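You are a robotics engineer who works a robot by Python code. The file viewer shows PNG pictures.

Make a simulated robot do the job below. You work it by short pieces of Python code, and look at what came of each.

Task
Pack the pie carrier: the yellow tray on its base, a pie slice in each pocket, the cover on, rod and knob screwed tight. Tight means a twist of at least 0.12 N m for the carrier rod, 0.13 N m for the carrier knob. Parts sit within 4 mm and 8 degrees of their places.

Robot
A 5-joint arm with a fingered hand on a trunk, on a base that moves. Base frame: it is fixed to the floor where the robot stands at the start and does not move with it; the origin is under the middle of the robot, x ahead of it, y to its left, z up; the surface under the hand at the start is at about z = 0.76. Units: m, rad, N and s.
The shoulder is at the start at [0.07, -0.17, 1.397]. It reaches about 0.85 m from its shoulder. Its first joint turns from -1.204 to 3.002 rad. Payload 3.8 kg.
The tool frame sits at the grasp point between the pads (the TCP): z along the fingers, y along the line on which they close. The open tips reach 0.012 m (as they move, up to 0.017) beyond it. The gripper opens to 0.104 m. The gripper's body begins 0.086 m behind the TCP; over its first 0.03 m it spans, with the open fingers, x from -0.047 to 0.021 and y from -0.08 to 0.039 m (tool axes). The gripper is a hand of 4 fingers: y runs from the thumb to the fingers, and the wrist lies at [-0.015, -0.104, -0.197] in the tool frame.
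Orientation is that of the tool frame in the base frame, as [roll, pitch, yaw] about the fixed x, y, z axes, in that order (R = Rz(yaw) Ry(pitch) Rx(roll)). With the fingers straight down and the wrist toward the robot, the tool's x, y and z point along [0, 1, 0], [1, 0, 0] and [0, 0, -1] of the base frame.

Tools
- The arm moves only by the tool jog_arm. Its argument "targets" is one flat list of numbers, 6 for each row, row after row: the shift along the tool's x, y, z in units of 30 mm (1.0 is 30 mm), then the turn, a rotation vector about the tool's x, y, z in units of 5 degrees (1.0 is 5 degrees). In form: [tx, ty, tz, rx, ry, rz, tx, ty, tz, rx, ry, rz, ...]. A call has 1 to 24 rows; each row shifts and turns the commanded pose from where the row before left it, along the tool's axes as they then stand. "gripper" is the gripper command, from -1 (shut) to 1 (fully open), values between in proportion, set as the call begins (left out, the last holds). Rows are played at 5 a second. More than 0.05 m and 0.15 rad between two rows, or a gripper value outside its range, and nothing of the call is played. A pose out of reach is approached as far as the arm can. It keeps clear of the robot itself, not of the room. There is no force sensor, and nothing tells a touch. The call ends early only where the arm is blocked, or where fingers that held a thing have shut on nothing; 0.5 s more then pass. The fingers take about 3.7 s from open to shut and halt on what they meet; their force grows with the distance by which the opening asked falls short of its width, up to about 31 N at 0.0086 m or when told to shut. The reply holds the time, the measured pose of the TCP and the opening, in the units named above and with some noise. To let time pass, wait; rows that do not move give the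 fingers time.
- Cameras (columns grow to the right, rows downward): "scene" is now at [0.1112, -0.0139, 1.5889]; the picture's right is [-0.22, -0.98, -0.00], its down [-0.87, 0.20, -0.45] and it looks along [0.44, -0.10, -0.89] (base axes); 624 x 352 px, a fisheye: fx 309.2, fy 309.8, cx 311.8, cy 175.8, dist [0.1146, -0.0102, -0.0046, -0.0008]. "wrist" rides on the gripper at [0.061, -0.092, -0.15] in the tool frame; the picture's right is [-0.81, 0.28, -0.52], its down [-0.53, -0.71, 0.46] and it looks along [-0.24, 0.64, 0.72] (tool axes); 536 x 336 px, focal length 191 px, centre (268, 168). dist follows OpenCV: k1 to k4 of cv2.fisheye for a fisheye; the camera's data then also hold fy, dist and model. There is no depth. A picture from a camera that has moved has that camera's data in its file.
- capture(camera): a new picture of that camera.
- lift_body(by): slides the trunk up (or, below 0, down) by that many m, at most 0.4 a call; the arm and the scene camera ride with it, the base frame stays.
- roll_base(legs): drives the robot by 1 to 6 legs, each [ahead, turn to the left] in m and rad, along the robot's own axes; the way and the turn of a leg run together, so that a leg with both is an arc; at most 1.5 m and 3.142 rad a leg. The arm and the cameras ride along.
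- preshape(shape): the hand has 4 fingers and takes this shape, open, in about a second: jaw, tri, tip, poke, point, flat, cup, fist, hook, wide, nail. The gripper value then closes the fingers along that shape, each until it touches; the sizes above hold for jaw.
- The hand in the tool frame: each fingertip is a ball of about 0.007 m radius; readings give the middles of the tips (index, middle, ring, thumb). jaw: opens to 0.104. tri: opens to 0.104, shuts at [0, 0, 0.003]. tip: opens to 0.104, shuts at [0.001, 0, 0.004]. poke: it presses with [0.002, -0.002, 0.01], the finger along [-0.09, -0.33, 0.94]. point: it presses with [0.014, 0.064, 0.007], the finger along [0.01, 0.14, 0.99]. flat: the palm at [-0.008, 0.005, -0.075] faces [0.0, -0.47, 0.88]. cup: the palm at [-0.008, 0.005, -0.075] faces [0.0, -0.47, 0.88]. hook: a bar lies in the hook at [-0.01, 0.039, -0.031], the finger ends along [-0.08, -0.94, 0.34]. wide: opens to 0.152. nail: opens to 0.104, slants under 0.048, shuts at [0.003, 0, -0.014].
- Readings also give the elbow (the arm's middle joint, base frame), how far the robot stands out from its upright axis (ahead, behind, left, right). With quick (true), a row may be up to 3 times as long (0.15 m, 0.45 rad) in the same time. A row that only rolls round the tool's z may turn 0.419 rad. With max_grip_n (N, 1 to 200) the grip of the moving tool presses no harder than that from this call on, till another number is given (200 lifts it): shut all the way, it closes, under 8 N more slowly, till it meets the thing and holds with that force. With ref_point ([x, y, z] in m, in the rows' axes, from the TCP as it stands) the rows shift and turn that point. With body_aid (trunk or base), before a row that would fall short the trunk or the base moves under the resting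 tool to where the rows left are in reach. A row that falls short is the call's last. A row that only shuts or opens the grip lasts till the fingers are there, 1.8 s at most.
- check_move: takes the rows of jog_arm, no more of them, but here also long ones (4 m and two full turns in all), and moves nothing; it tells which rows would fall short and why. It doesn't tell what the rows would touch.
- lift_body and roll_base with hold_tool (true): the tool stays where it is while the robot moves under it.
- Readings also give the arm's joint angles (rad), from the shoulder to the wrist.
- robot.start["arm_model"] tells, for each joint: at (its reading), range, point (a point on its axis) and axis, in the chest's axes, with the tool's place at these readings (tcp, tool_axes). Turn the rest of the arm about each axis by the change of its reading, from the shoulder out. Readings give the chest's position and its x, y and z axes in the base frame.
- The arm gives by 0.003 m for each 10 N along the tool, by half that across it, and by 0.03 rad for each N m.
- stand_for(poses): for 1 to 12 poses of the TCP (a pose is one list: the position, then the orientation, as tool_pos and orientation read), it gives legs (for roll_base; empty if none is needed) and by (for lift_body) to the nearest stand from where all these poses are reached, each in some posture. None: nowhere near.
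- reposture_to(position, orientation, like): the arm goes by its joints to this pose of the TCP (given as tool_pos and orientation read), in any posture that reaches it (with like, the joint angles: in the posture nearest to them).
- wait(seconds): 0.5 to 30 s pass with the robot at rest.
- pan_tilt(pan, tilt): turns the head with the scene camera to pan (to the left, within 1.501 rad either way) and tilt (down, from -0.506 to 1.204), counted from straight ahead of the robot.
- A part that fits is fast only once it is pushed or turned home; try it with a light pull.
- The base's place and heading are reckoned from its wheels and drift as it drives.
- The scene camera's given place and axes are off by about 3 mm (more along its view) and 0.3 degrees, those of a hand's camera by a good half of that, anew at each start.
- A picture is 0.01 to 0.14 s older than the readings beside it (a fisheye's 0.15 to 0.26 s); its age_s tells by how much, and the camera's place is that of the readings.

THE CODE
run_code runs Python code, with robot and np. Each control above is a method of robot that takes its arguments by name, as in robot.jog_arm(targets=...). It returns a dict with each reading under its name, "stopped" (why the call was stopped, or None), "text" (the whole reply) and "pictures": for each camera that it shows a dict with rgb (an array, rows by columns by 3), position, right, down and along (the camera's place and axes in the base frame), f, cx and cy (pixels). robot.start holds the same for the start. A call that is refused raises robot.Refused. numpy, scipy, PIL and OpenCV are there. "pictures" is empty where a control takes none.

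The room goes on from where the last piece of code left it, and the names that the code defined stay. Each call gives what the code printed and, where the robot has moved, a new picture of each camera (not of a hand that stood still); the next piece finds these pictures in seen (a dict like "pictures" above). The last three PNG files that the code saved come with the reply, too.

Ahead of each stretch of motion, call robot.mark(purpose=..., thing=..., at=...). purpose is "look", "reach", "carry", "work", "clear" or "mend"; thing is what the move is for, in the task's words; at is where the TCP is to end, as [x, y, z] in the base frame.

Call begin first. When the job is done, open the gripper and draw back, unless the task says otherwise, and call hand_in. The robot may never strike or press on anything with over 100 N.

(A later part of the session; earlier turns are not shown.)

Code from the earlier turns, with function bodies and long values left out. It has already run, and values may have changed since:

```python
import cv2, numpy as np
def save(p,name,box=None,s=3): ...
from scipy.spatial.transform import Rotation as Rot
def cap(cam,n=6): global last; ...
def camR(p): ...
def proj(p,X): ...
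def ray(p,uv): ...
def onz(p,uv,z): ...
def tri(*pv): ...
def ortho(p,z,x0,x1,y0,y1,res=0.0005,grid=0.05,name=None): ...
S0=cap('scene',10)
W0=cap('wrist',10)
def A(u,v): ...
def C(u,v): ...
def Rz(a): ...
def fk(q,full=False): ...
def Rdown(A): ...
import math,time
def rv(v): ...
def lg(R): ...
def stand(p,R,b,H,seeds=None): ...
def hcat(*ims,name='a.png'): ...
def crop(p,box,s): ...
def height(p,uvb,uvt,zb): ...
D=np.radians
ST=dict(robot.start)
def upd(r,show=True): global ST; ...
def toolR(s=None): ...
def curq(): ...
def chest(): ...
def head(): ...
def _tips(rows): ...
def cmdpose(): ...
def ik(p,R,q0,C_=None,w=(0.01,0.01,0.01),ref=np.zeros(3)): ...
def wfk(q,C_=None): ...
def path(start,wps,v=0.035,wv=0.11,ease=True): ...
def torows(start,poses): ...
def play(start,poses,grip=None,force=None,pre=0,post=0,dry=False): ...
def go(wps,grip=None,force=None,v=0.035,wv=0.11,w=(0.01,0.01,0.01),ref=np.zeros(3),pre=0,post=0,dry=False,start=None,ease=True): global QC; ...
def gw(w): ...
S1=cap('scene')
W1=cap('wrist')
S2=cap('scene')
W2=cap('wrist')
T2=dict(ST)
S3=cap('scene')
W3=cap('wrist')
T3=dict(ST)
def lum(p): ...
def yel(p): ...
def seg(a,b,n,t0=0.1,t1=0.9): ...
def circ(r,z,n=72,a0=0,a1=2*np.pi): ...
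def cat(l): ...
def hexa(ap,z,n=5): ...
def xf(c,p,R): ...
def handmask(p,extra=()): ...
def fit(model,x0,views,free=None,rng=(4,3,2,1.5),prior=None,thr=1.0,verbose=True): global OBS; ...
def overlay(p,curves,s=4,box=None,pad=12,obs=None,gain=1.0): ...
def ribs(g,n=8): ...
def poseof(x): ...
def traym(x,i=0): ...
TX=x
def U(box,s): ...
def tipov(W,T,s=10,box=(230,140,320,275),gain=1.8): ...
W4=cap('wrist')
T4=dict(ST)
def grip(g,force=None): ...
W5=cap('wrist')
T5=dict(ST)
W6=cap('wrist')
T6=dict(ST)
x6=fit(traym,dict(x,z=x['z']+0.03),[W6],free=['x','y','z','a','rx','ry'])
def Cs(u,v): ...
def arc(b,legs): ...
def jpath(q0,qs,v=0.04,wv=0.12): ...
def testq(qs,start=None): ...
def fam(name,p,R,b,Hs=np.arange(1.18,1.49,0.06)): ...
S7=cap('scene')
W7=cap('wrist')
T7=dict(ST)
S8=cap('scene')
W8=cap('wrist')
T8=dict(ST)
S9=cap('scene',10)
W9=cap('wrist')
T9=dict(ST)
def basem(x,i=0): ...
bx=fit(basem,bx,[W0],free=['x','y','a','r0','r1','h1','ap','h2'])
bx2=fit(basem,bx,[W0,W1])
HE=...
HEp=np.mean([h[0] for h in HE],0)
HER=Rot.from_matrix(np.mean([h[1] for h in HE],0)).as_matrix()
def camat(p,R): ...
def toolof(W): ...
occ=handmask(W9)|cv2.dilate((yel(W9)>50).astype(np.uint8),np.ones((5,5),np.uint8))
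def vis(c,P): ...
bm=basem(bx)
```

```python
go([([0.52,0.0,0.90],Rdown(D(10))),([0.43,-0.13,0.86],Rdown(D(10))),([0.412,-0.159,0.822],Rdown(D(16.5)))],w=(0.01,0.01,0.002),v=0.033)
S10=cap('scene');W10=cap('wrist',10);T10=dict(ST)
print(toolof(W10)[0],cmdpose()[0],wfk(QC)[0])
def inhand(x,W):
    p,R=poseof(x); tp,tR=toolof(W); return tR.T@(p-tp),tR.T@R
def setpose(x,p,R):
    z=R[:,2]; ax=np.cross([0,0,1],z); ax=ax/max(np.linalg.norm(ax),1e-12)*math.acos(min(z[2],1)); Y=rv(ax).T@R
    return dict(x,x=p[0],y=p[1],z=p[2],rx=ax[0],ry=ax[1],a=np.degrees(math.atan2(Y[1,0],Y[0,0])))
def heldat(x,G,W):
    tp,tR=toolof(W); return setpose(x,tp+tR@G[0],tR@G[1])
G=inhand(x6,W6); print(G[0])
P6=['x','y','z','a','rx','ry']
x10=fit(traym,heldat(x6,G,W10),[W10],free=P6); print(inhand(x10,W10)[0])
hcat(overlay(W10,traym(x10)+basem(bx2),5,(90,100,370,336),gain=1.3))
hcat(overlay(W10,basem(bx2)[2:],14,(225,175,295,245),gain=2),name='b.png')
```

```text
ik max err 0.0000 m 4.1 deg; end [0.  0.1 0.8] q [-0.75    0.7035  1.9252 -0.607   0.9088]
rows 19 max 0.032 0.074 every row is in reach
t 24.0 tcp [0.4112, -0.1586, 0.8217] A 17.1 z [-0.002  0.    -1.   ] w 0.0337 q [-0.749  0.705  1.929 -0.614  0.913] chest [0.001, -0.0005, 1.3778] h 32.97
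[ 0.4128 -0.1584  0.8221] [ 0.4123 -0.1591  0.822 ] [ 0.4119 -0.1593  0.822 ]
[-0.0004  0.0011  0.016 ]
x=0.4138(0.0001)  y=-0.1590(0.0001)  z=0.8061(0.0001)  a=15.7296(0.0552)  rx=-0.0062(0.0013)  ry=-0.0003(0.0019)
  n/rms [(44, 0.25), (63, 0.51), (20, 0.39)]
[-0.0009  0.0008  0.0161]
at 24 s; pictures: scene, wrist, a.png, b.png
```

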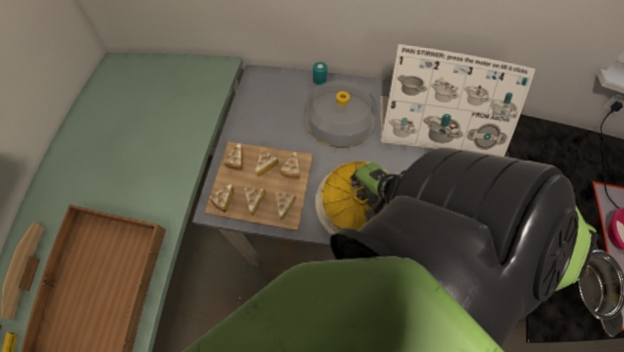

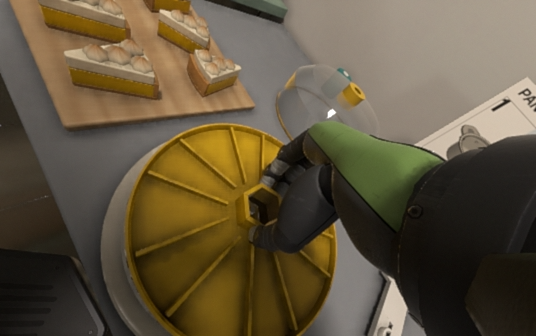

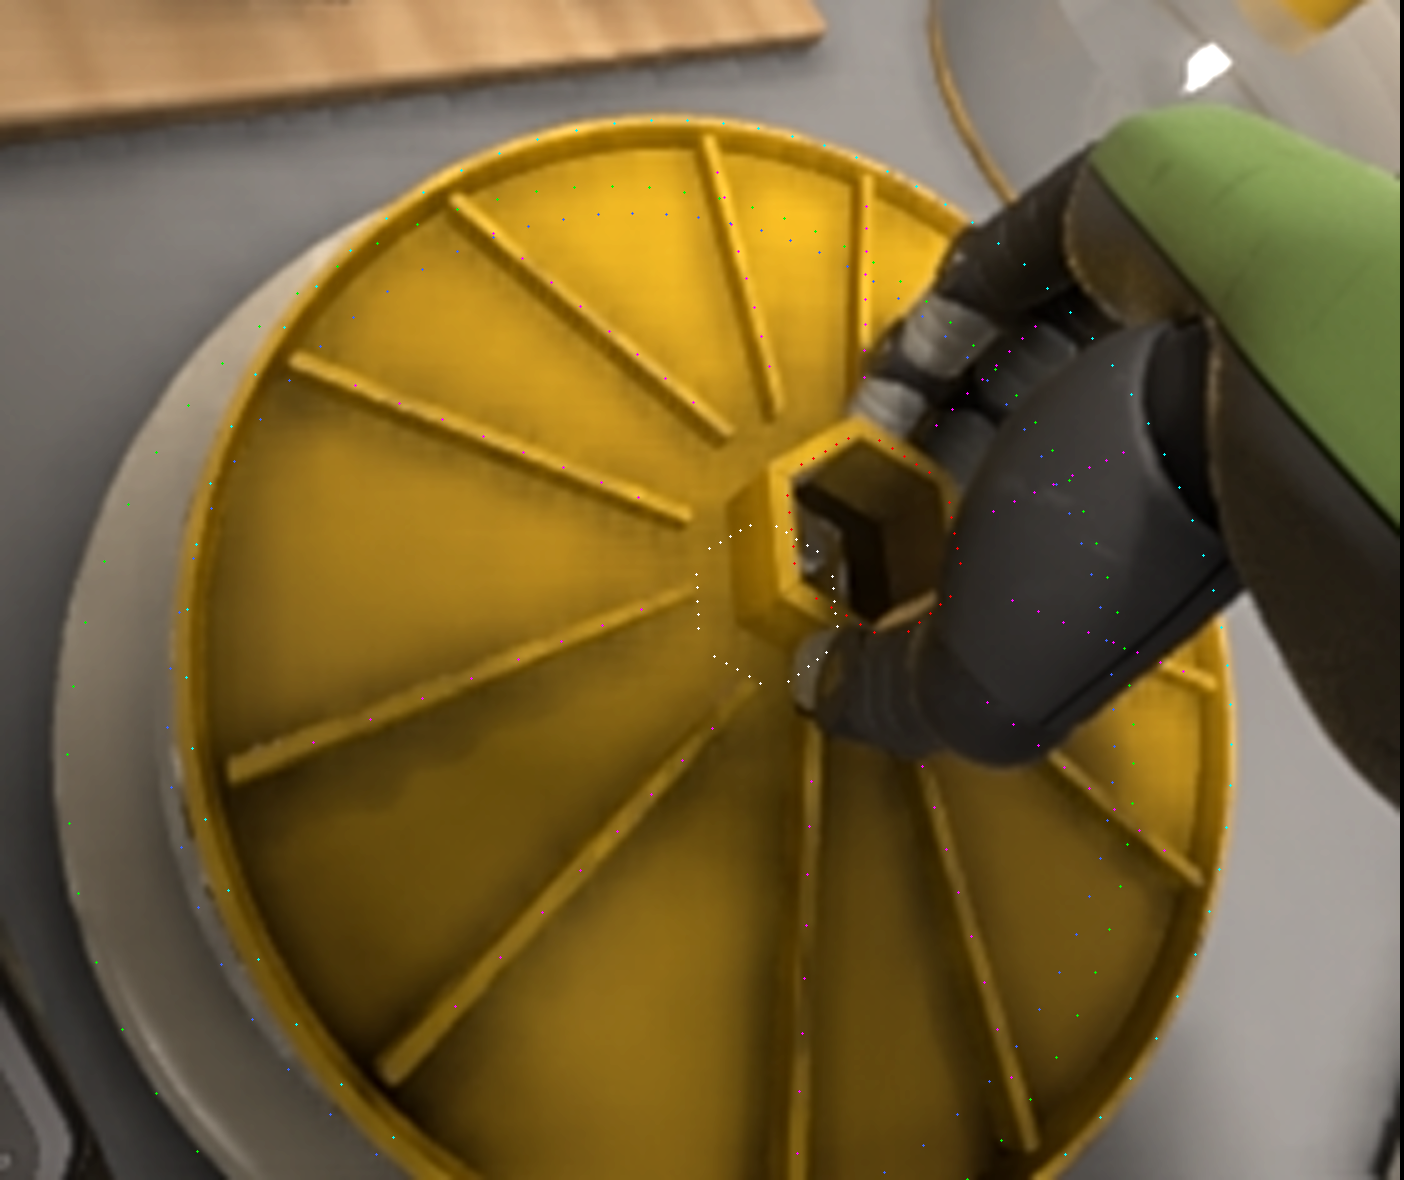

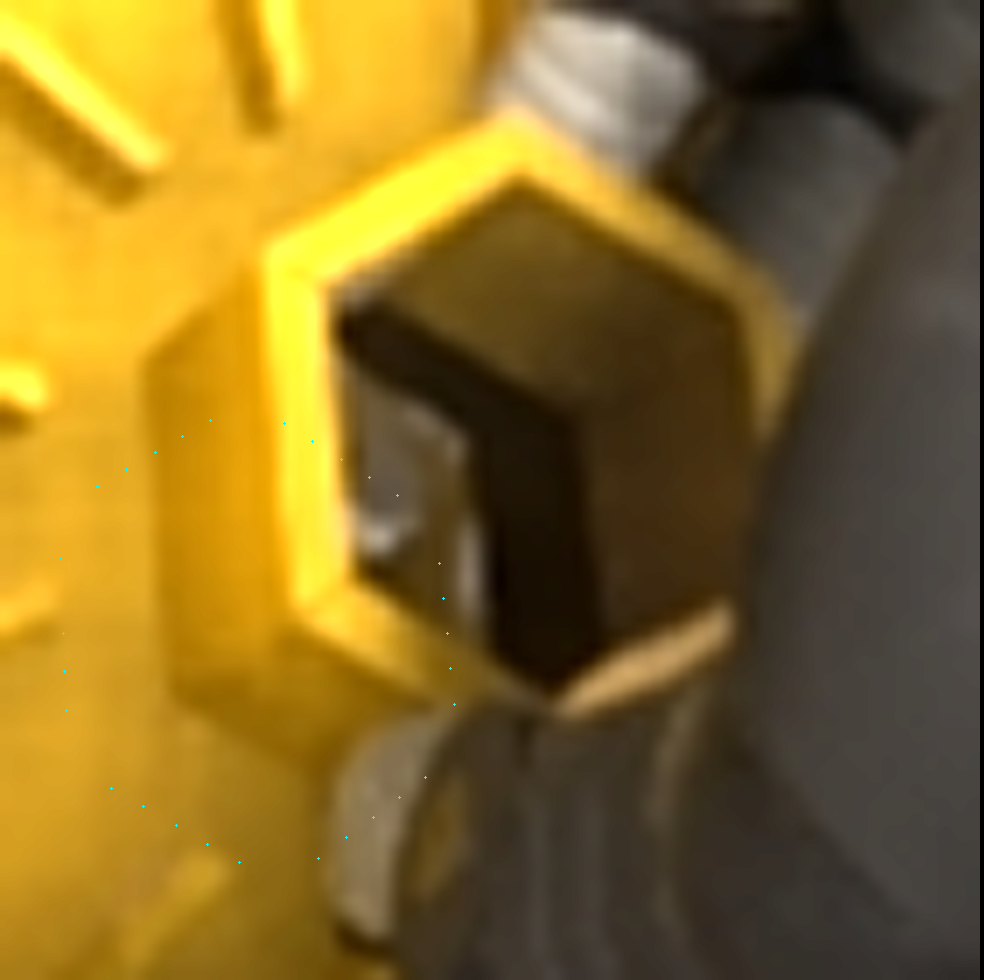

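```python
def ymask(W,d=5): return handmask(W)|cv2.dilate((yel(W)>45).astype(np.uint8),np.ones((d,d),np.uint8))
W10b=dict(W10,mask=ymask(W10))
def rimm(x,i):
    p=np.array([x['x%d'%i],x['y%d'%i],x['z']])
    return [(*xf(circ(x['r0'],0,180),p,np.eye(3)),'edge',lum)]
z=0.78; k=(1.2078-z)/(1.2078-0.76)
c0=W0['position']+k*(np.array([0.412,-0.159,0.76])-W0['position']);c1=W1['position']+k*(np.array([0.412,-0.159,0.76])-W1['position'])
r=dict(z=z,r0=0.1228*k,x0=c0[0],y0=c0[1],x1=c1[0],y1=c1[1],x2=0.405,y2=-0.155)
r=fit(rimm,r,[W0,W1,W10b],rng=(6,4,3,2))
hcat(overlay(W10,rimm(r,2),5,(90,100,370,336),gain=1.3))
hcat(crop(S10,(300,145,400,245),9),crop(S3,(335,140,435,250),8),name='b.png')
hcat(np.clip(crop(W10,(95,220,190,336),9)*1.6,0,255).astype(np.uint8),name='c.png')
```

```text
z=0.7724(0.0013)  r0=0.1193(0.0004)  x0=0.4091(0.0003)  y0=-0.1572(0.0002)  x1=0.4097(0.0003)  y1=-0.1543(0.0005)  x2=0.4102(0.0003)  y2=-0.1545(0.0001)
  n/rms [(152, 0.19), (81, 0.16), (42, 0.11)]
at 24 s; pictures: a.png, b.png, c.png
```

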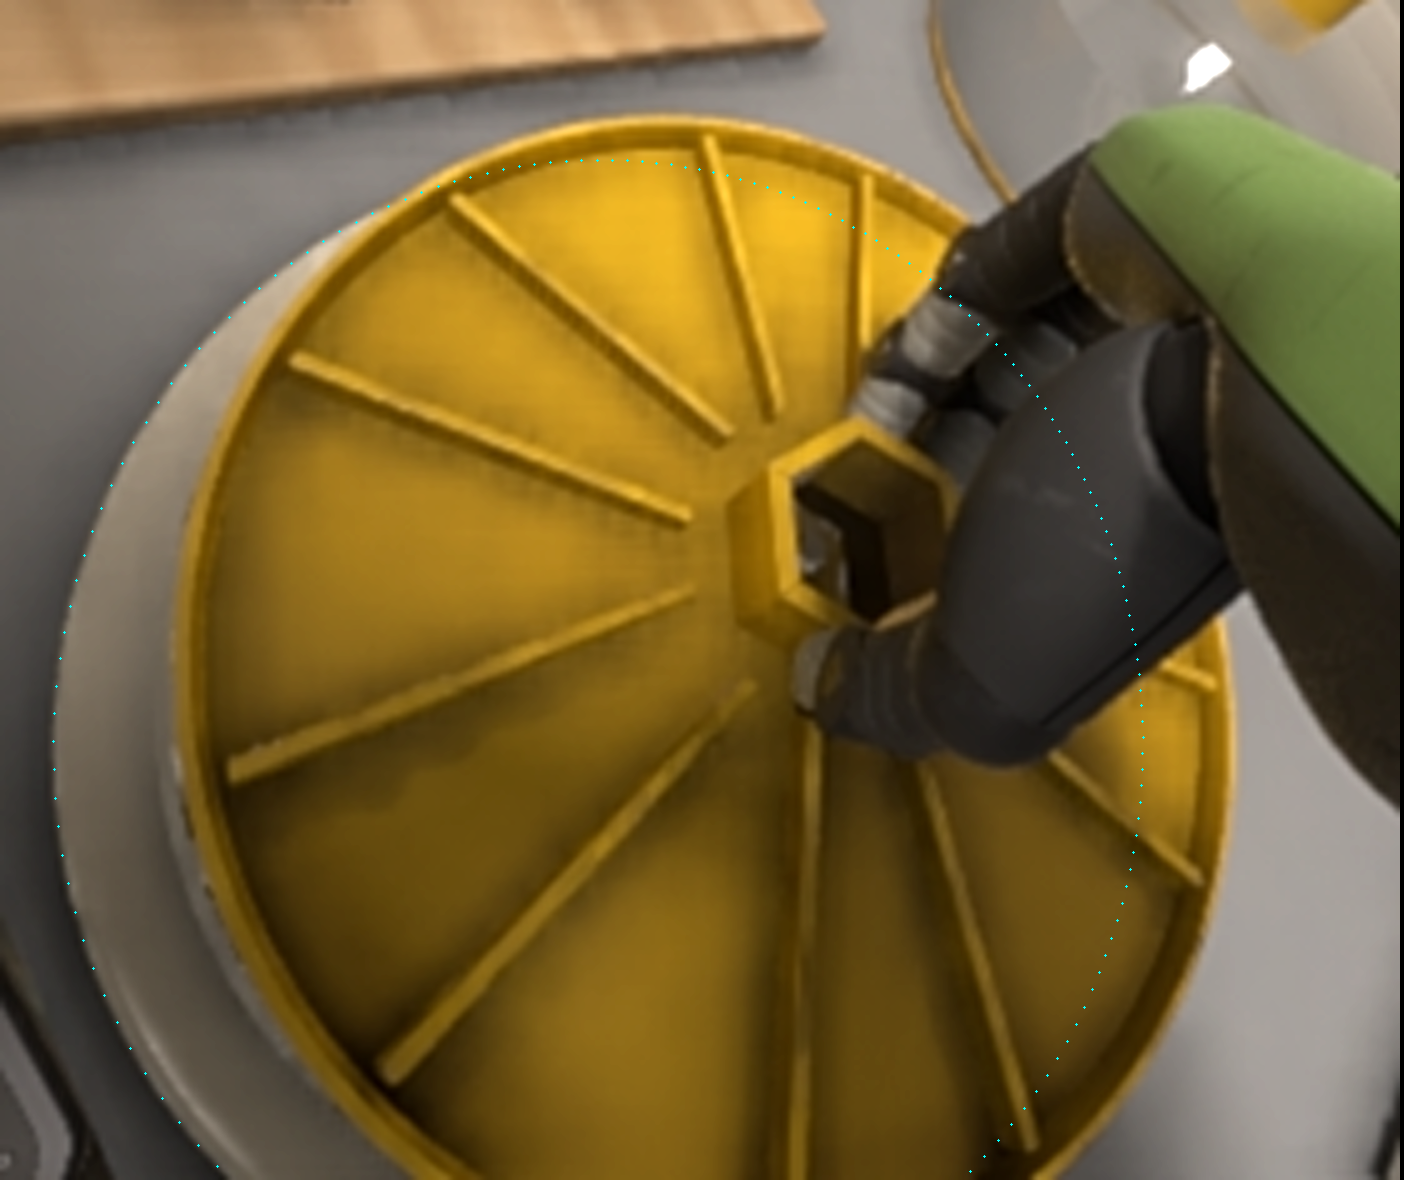

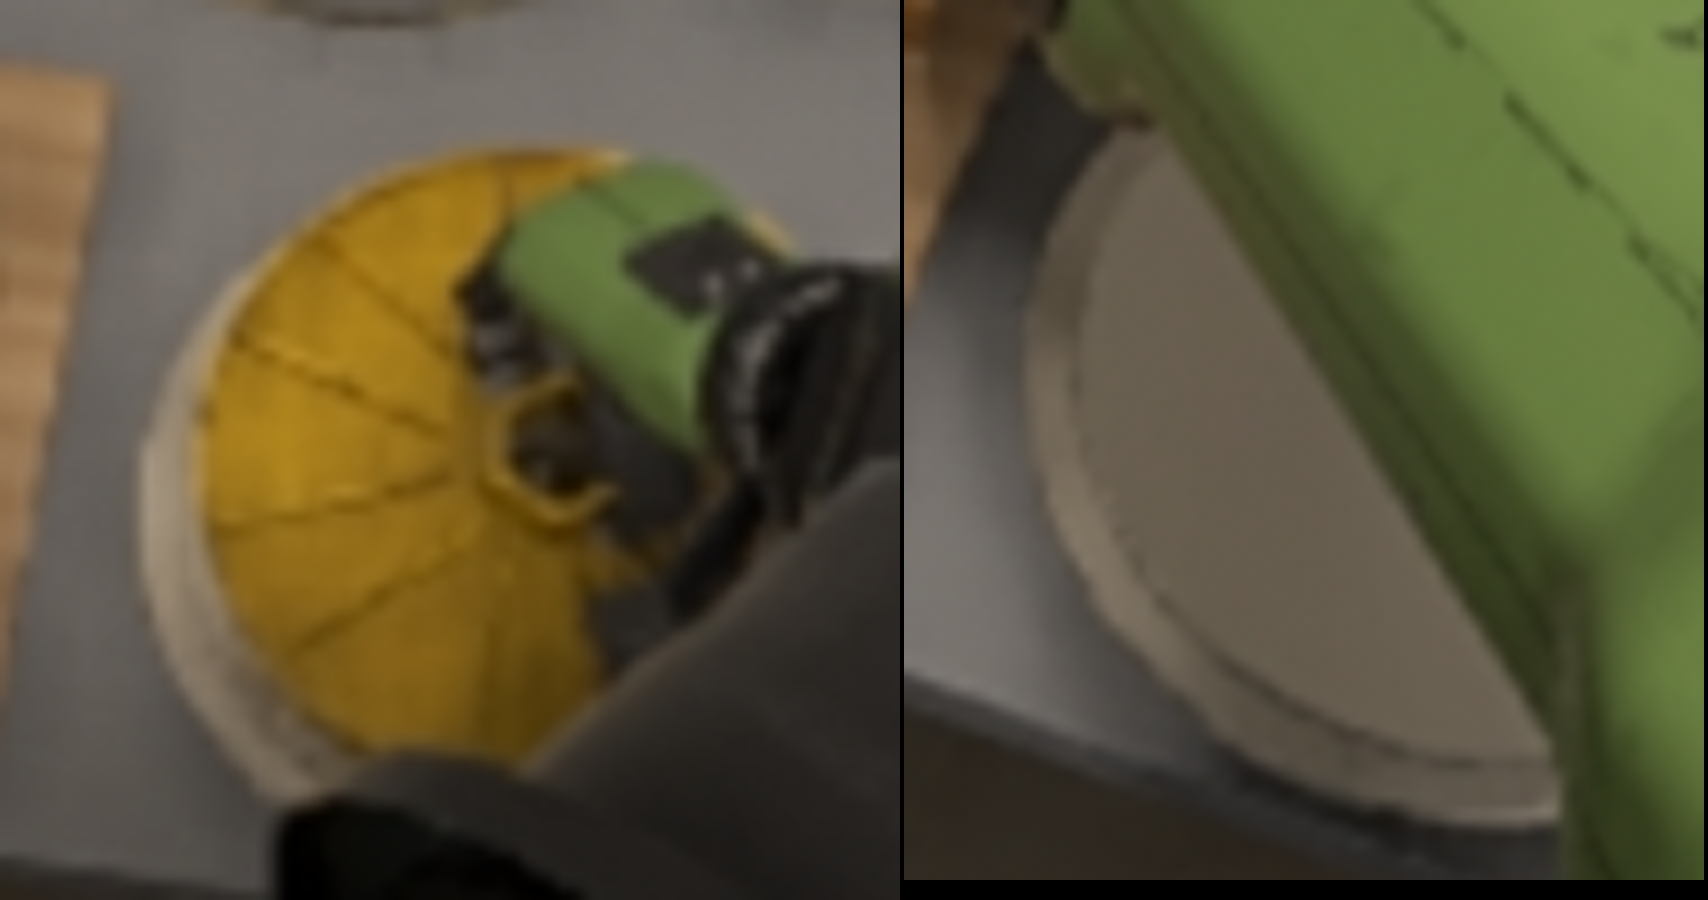

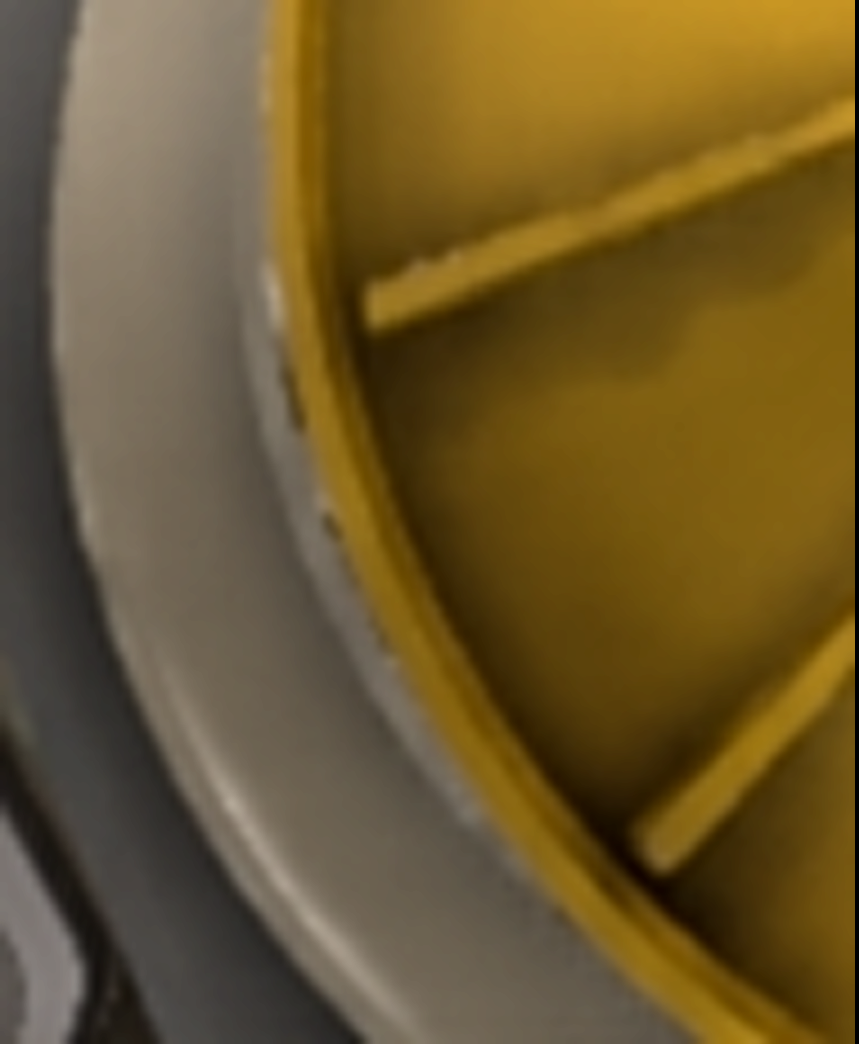

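```python
def camfix(c,p,x,k):
    M=camR(p); Rc=M.T@rv([x[k+'rx'],x[k+'ry'],x[k+'rz']])@M; t=M.T@np.array([x[k+'tx'],x[k+'ty'],x[k+'tz']])
    return (c[0]-p['position']-t)@Rc.T+p['position'],c[1]@Rc.T
def red(p):
    im=p['rgb'].astype(float); return im[...,0]
def armmask(p):
    im=p['rgb'].astype(float); g=(im[...,1]>im[...,0]*1.1)&(im[...,1]>im[...,2]*1.45); d=im.max(2)<48
    return cv2.dilate((g|d).astype(np.uint8),np.ones((7,7),np.uint8))
for S in [S0,S1,S2,S3,S7,S8,S10]: S['mask']=armmask(S)
W6b=dict(W6,mask=handmask(W6)|cv2.dilate((yel(W9)>50).astype(np.uint8),np.ones((7,7),np.uint8))); W7b=dict(W7,mask=W6b['mask']); W10c=dict(W10,mask=W6b['mask'])
VW=[(W0,0,'w','tbr'),(W1,1,'w','tbr'),(W2,1,'w','tb'),(W3,1,'w','tb'),(W6b,1,'w','b'),(W7b,1,'w','b'),(W10c,2,'w','br'),(S0,0,'s','tbr'),(S1,1,'s','tbr'),(S2,1,'s','tbr'),(S3,1,'s','tbr'),(S10,2,'s','b')]
def boardc(x):
    c=[np.array([sx*x['bl'],sy*x['bw'],0]) for sx,sy in [(1,1),(-1,1),(-1,-1),(1,-1),(1,1)]]
    return xf(cat([seg(c[k],c[k+1],20,.04,.96) for k in range(4)]),np.array([x['bx'],x['by'],x['bz']]),Rz(D(x['ba'])))
def bam(x,i):
    p,s,k,w=VW[i]; o=[]
    if 't' in w:
        m=traym(x)
        if k=='w' and i>=2: o+=m[:2]
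        else: o.append((*xf(circ(x['ro'+k],x['hr']-0.002),*poseof(x)),'edge',yel))
    if 'b' in w: o.append((*boardc(x),'edge',red))
    if 'r' in w: o.append((*xf(circ(x['r0'],0,90),np.array([x['cx'],x['cy'],x['cz']]),np.eye(3)),'edge',lum))
    if s!=1: o=[(*xf(c,np.array([x['dx%d'%s],x['dy%d'%s],0]),Rz(x['da%d'%s])),c[2],c[3]) for c in o]
    return [(*camfix(c,p,x,k),c[2],c[3]) for c in o]
X=dict(TX,row=0.109,ros=0.109,r0=0.1193,cx=0.4097,cy=-0.1548,cz=0.7724,bx=0.501,by=0.119,bz=0.771,ba=-16.3,bl=0.1185,bw=0.132)
pr={}
for k,a,b_ in [('w',0.003,0.002),('s',0.005,0.004)]:
    for n in 'xyz': X[k+'r'+n]=0.;X[k+'t'+n]=0.;pr[k+'r'+n]=(0,a/3);pr[k+'t'+n]=(0,b_/3)
for s in (0,2):
    for n in 'xya': X['d%s%d'%(n,s)]=0.; pr['d%s%d'%(n,s)]=(0,0.001 if n!='a' else 0.01)
t=time.time()
X=fit(bam,X,[v[0] for v in VW],free=[k for k in X if k not in('z','hh','ap')],prior=pr,rng=(4,3,2,1.5)); print(time.time()-t)
hcat(*[overlay(VW[i][0],bam(X,i),3) for i in (0,1)]);hcat(*[overlay(VW[i][0],bam(X,i),3) for i in (3,6)],name='b.png');hcat(*[overlay(VW[i][0],bam(X,i),4) for i in (7,10)],name='c.png')
```

```text
rr=0.1074(0.0001)  hr=0.0014(0.0008)  hb=0.0015(0.0008)  w0=0.0082(0.0001)  w1=0.0305(0.0001)  x=0.7676(0.0007)  y=0.0770(0.0007)  a=14.0749(0.0520)  row=0.1089(0.0002)  ros=0.1083(0.0001)  r0=0.1196(0.0002)  cx=0.4074(0.0007)  cy=-0.1556(0.0007)  cz=0.7707(0.0010)  bx=0.5006(0.0007)  by=0.1108(0.0008)  bz=0.7764(0.0008)  ba=-17.1230(0.0487)  bl=0.1167(0.0001)  bw=0.1321(0.0001)  wrx=0.0033(0.0004)  wtx=0.0002(0.0007)  wry=0.0021(0.0005)  wty=0.0004(0.0008)  wrz=-0.0015(0.0005)  wtz=-0.0003(0.0007)  srx=-0.0001(0.0006)  stx=0.0024(0.0009)  sry=-0.0047(0.0006)  sty=-0.0041(0.0010)  srz=-0.0002(0.0006)  stz=0.0068(0.0009)  dx0=0.0001(0.0003)  dy0=-0.0013(0.0004)  da0=-0.0007(0.0006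)  dx2=0.0007(0.0002)  dy2=-0.0025(0.0005)  da2=0.0080(0.0010)
  n/rms [(68, 0.45), (68, 0.53), (76, 0.21), (50, 0.33), (80, 0.32), (41, 0.24), (65, 0.18), (95, 0.27), (12, 1.01), (51, 0.49), (75, 0.25), (7, 0.8), (4, 0.36), (6, 1.1), (16, 0.76), (20, 0.14), (72, 0.42), (80, 0.35), (59, 0.32), (60, 0.4), (70, 0.34), (31, 0.38), (59, 0.26), (80, 0.28), (46, 0.25), (42, 0.3), (63, 0.32), (17, 0.32), (79, 0.33)]
16.264431953430176
at 24 s; pictures: a.png, c.png
```

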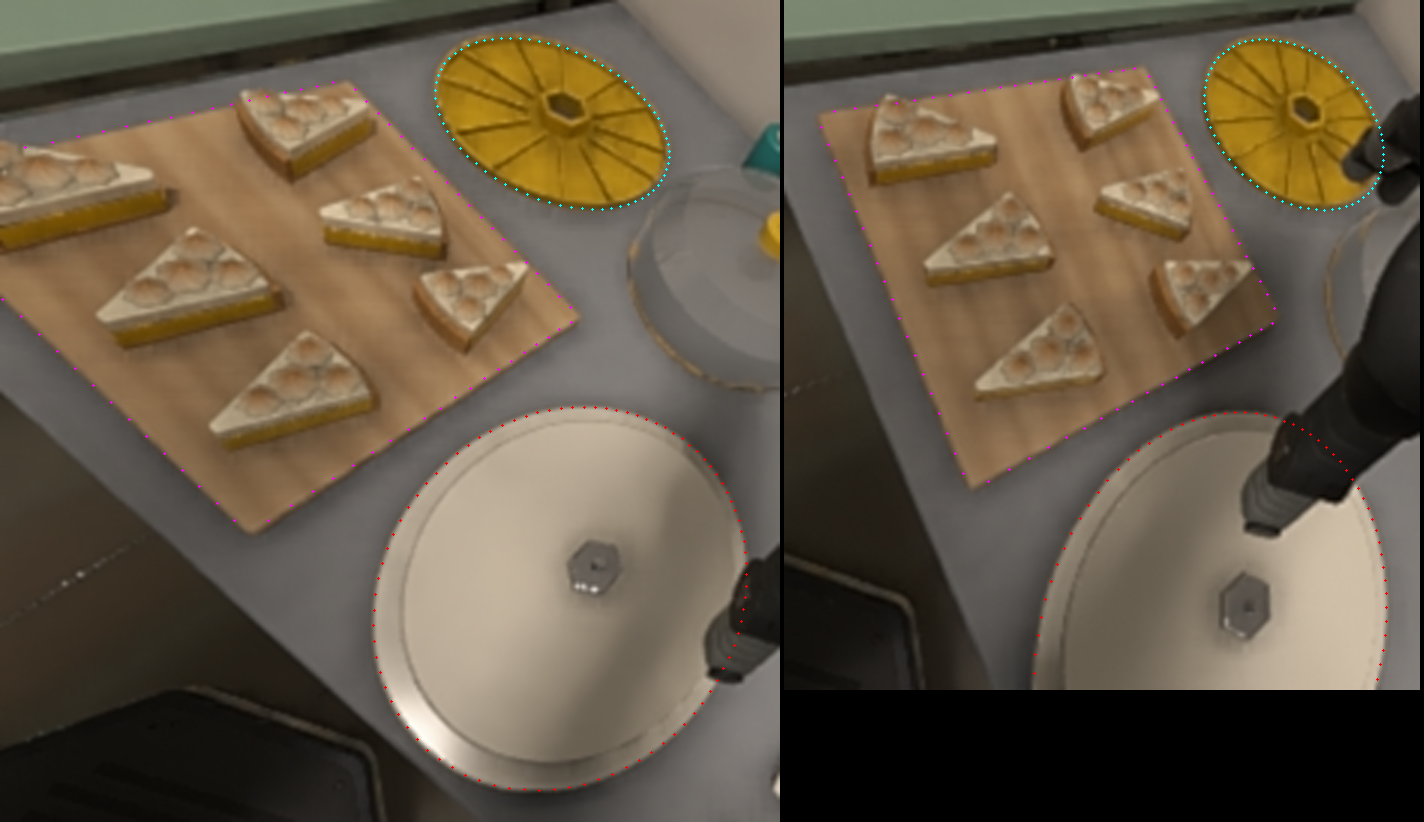

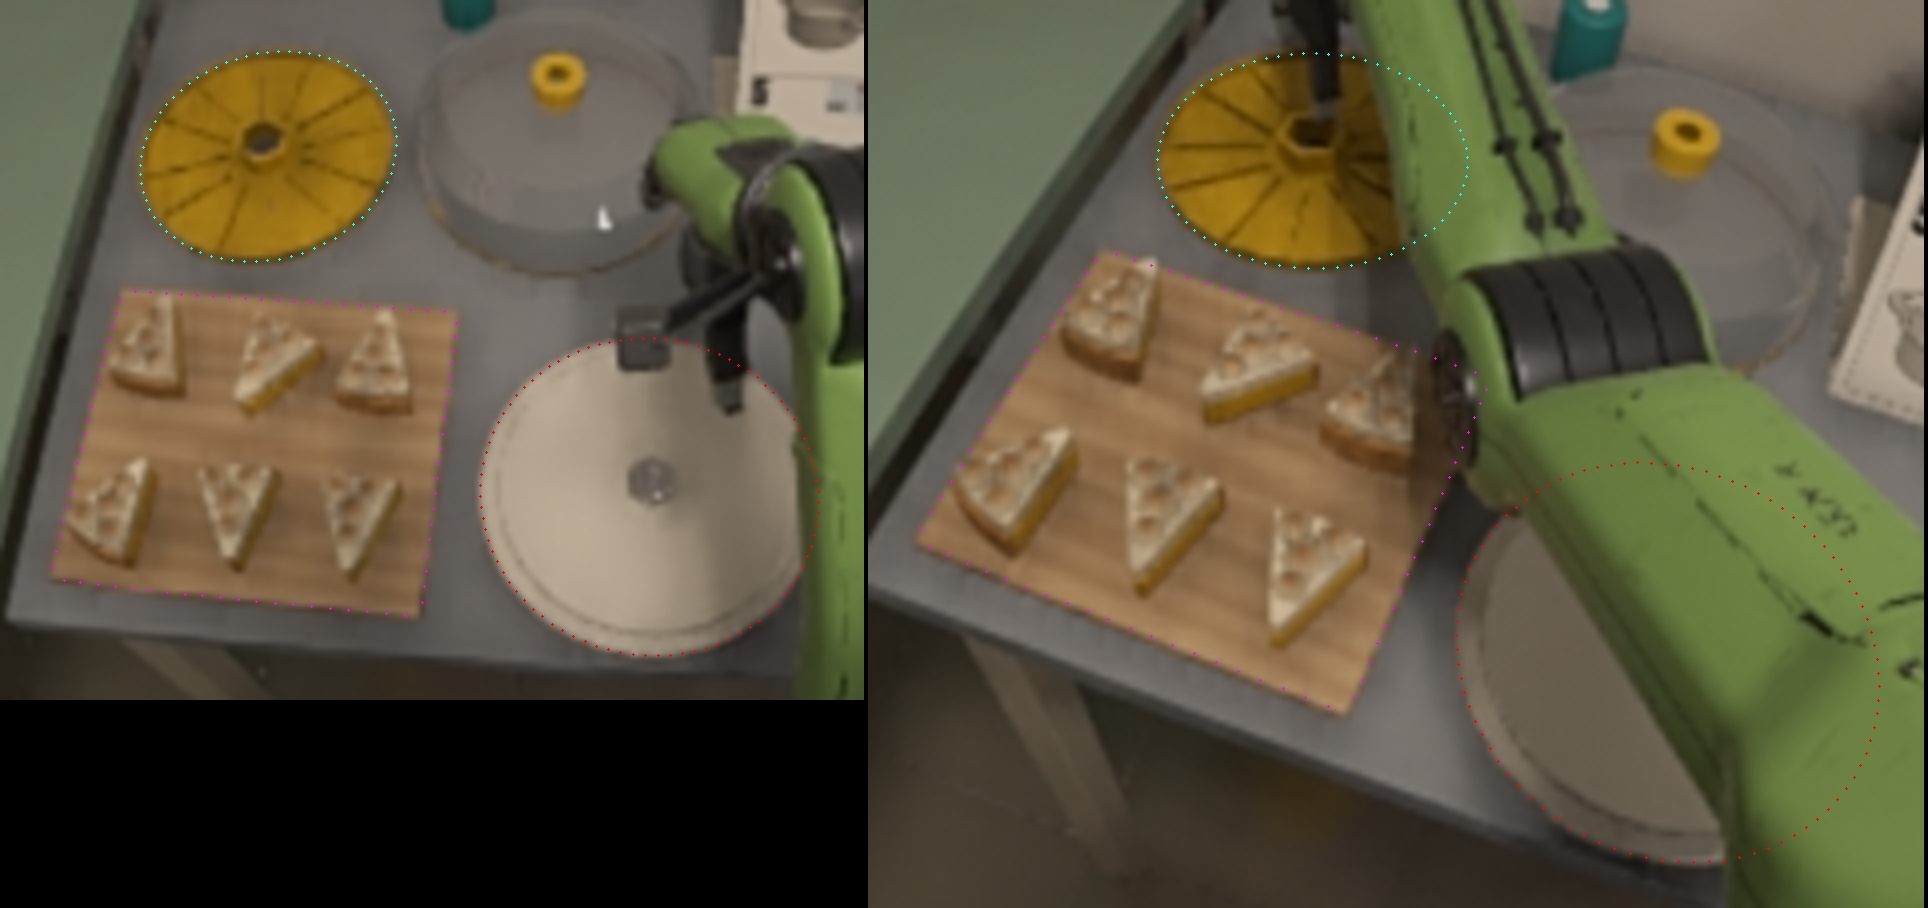

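```python
CAL={k:X[k] for k in X if k[0] in 'ws' and len(k)==3 and k[1] in 'rt'}
def cal(p):
    p=dict(p); raw=p.get('raw') or {k:p[k] for k in ['position','right','down','along']}; p['raw']=raw
    k='s' if p.get('model')=='fisheye' else 'w'; M=camR(raw)
    p['position']=raw['position']+M.T@np.array([CAL[k+'t'+n] for n in 'xyz'])
    p['right'],p['down'],p['along']=rv([CAL[k+'r'+n] for n in 'xyz'])@M
    return p
def toolof(W):
    W=W.get('raw') or W
    R=Rot.from_matrix(camR(W).T@HER).as_matrix(); return W['position']-R@HEp,R
TM={k:X[k] for k in TX}
TM=fit(traym,TM,[cal(W2),cal(W3)],free=[k for k in TM if k!='z'])
w=cal(W10)
xt=fit(traym,dict(TM,**{k:x10[k] for k in P6}),[w],free=P6); G=inhand(xt,w); print(G[0])
def rim1(x,i=0): return [(*xf(circ(x['r0'],0,180),*poseof(x)),'edge',lum)]
for fr in (['x','y'],['x','y','z']): xb=fit(rim1,dict(x=0.409,y=-0.155,z=0.771,r0=0.1196),[cal(W10b)],free=fr)
c=U((225,175),14)
for z in [0.78,0.785,0.79,0.795]:
    P=onz(w,c(470,440),z); print(z,P[:2]-0.018*np.array([np.cos(D(-15.5)),np.sin(D(-15.5))]))
print('hole bottom',height(w,c(738,318),c(578,420),xt['z']+xt['hh']))
```

```text
rr=0.1069(0.0001)  hr=0.0037(0.0004)  hb=0.0022(0.0004)  hh=0.0169(0.0004)  ap=0.0183(0.0001)  w0=0.0082(0.0001)  w1=0.0305(0.0001)  x=0.7673(0.0001)  y=0.0770(0.0001)  a=14.0681(0.0360)
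  n/rms [(65, 0.19), (95, 0.29), (30, 0.31), (50, 0.26), (75, 0.24), (26, 0.33)]
x=0.4118(0.0001)  y=-0.1593(0.0001)  z=0.8053(0.0001)  a=15.6435(0.0513)  rx=-0.0057(0.0013)  ry=0.0016(0.0019)
  n/rms [(43, 0.29), (62, 0.42), (20, 0.39)]
[-0.0006 -0.0012  0.0168]
x=0.4093(0.0001)  y=-0.1549(0.0001)
  n/rms [(42, 0.13)]
x=0.4093(0.0001)  y=-0.1550(0.0002)  z=0.7715(0.0007)
  n/rms [(42, 0.12)]
0.78 [ 0.4162 -0.1569]
0.785 [ 0.4129 -0.156 ]
0.79 [ 0.4097 -0.1551]
0.795 [ 0.4064 -0.1542]
hole bottom (array([ 0.4298, -0.1639,  0.8222]), np.float64(0.7988978552896011), array([-0.1068, -0.1727]))
at 24 s; pictures: none, as the robot has not moved
```

```python
def wcap(n=6): return cal(cap('wrist',n))
def scap(n=6): return cal(cap('scene',n))
st=cmdpose()
go([(st[0]+[-0.0025,0.0043,-0.0065],Rdown(D(16.6)))],start=st,w=(0.01,0.01,0.004))
w=wcap(); W11=w
xt=fit(traym,heldat(xt,G,w),[w],free=P6)
xb=fit(rim1,xb,[dict(w,mask=ymask(w))],free=['x','y'])
hcat(overlay(w,[xf(hexa(0.0156,0.7905),np.array([xb['x'],xb['y'],0]),Rz(D(14.5)))],14,(225,175,295,245),gain=2))
```

```text
ik max err 0.0000 m 0.4 deg; end [0.  0.2 0.3] q [-0.731   0.6649  1.91   -0.6098  0.8736]
rows 2 max 0.004 0.004 every row is in reach
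t 24.6 tcp [0.4101, -0.1538, 0.8144] A 16.9 z [-0.002 -0.003 -1.   ] w 0.0337 q [-0.73   0.667  1.911 -0.613  0.873] chest [0.0008, -0.0005, 1.3778] h 32.97
x=0.4094(0.0001)  y=-0.1556(0.0001)  z=0.7976(0.0001)  a=15.5569(0.0502)  rx=-0.0071(0.0013)  ry=-0.0000(0.0019)
  n/rms [(43, 0.2), (61, 0.42), (18, 0.41)]
x=0.4092(0.0001)  y=-0.1561(0.0001)
  n/rms [(38, 0.17)]
at 25 s; pictures: scene, wrist, a.png
```

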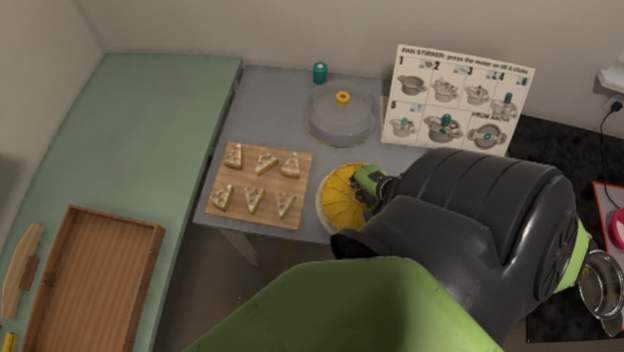

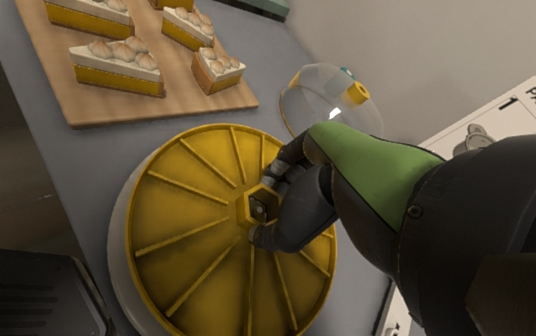

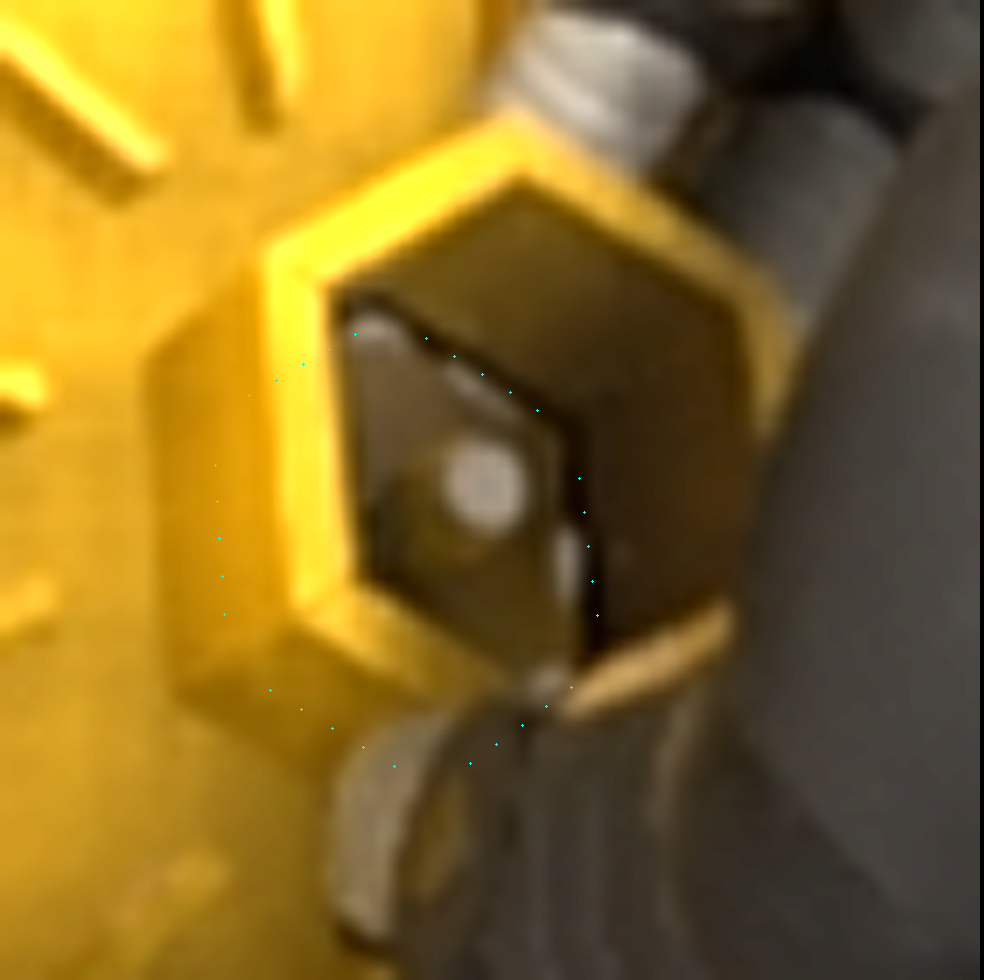

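```python
st=cmdpose()
go([(st[0]+[-0.0003,-0.0002,-0.013],Rdown(D(16.2)))],start=st,w=(0.01,0.01,0.004),v=0.004)
w=wcap(); W12=w
print(wfk(QC)[0],toolof(w)[0])
xt=fit(traym,heldat(xt,G,w),[w],free=P6); print(inhand(xt,w)[0])
xb=fit(rim1,xb,[dict(w,mask=ymask(w))],free=['x','y'])
hcat(overlay(w,[xf(hexa(0.0156,0.7905),np.array([xb['x'],xb['y'],0]),Rz(D(14.5)))],10,(225,175,295,245),gain=2),crop(scap(),(300,145,400,245),7))
```

```text
ik max err 0.0000 m 0.3 deg; end [0.  0.1 0.3] q [-0.7059  0.6238  1.8601 -0.5832  0.8358]
rows 5 max 0.003 0.002 every row is in reach
t 25.8 tcp [0.4101, -0.1556, 0.8026] A 16.5 z [-0.001 -0.002 -1.   ] w 0.0337 q [-0.705  0.628  1.864 -0.588  0.838] chest [0.0011, -0.0005, 1.3778] h 32.98
[ 0.4096 -0.1548  0.8021] [ 0.4102 -0.1546  0.8014]
x=0.4092(0.0001)  y=-0.1555(0.0001)  z=0.7846(0.0001)  a=14.8669(0.0511)  rx=-0.0067(0.0013)  ry=-0.0036(0.0018)
  n/rms [(40, 0.21), (61, 0.43), (19, 0.43)]
[-0.0007 -0.0012  0.0168]
x=0.4085(0.0001)  y=-0.1558(0.0001)
  n/rms [(48, 0.18)]
at 26 s; pictures: scene, wrist, a.png
```

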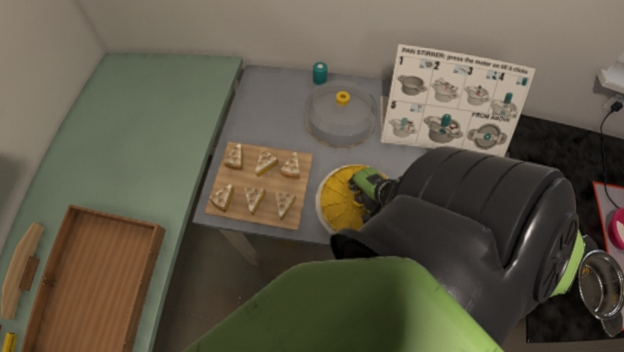

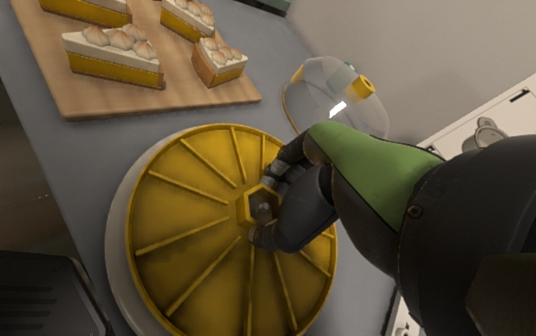

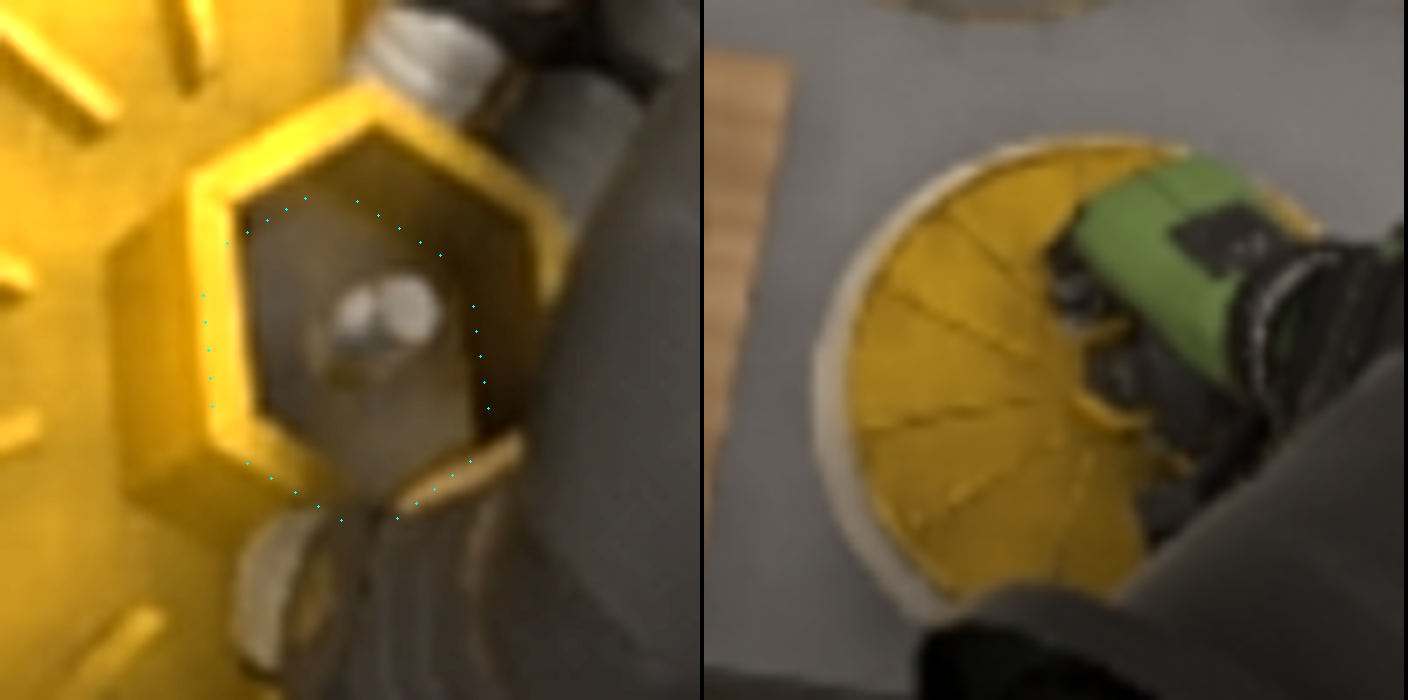

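```python
for it in range(3):
    st=cmdpose()
    go([(st[0]+[-0.0003,0,-0.005 if it==0 else -0.003],Rdown(D(16.2)))],start=st,w=(0.01,0.01,0.004),v=0.003)
    w=wcap(); W12=w
    dz=toolof(w)[0][2]-wfk(QC)[0][2]; print('dz',dz)
    xt=fit(traym,heldat(xt,G,w),[w],free=P6); print(inhand(xt,w)[0])
    if dz>0.0002 or inhand(xt,w)[0][2]<0.016: break
hcat(overlay(w,[xf(hexa(0.0156,0.7905),np.array([xb['x'],xb['y'],0]),Rz(D(14.5)))],10,(225,175,295,245),gain=2),crop(scap(),(300,145,400,245),7))
```

```text
ik max err 0.0000 m 0.3 deg; end [0.  0.1 0.3] q [-0.6981  0.6102  1.8425 -0.5719  0.8215]
rows 3 max 0.003 0.000 every row is in reach
t 26.6 tcp [0.4109, -0.1549, 0.7994] A 16.5 z [-0.001 -0.    -1.   ] w 0.0339 q [-0.696  0.618  1.848 -0.579  0.827] chest [-0.0001, -0.0003, 1.376] h 32.96
dz 0.0030845893378803613
x=0.4083(0.0001)  y=-0.1550(0.0001)  z=0.7827(0.0001)  a=14.8065(0.0535)  rx=0.0021(0.0013)  ry=0.0019(0.0019)
  n/rms [(42, 0.18), (61, 0.54), (17, 0.36)]
[-0.0008 -0.0011  0.0162]
at 27 s; pictures: scene, wrist, a.png
```

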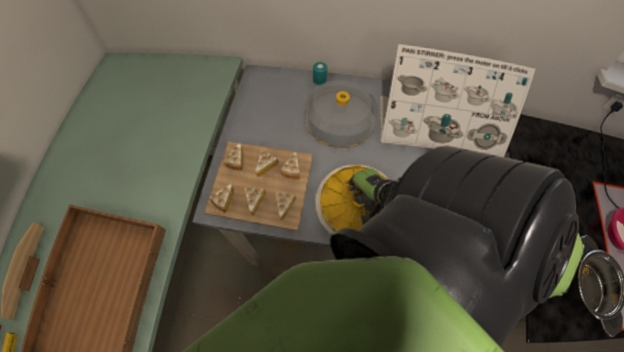

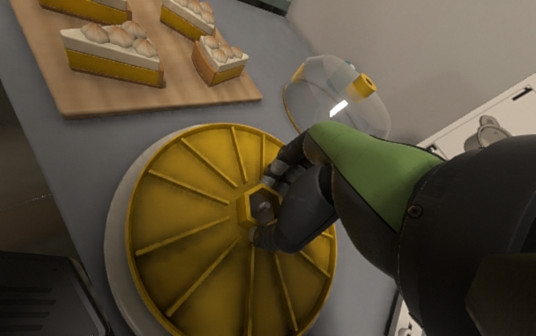

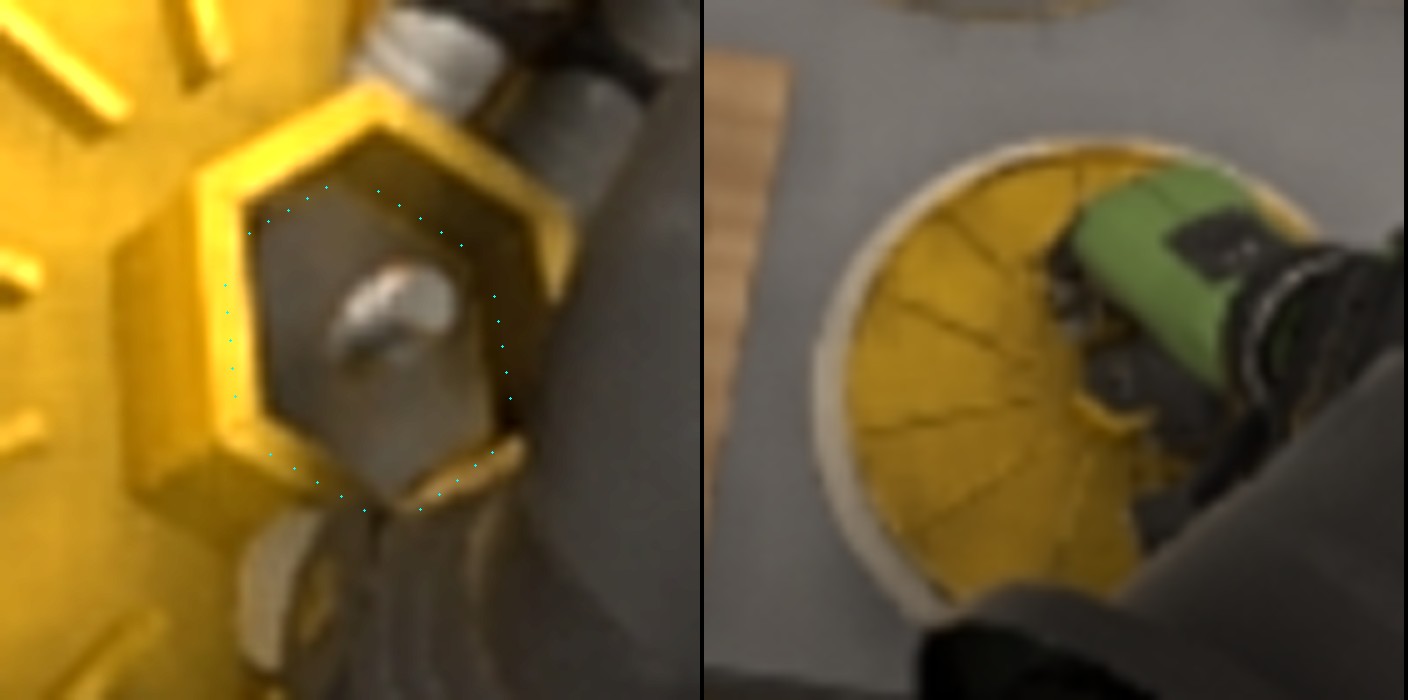

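```python
XT=dict(xt)
hcat(crop(W10,(30,0,260,110),7))
hcat(crop(W2,(0,270,110,336),8),crop(W1,(100,120,245,250),6),name='b.png')
w1=cal(W1); ortho(w1,0.801,0.35,0.67,-0.05,0.29,0.0003,0.02,name='c.png');
```

```text
at 27 s; pictures: a.png, b.png, c.png
```

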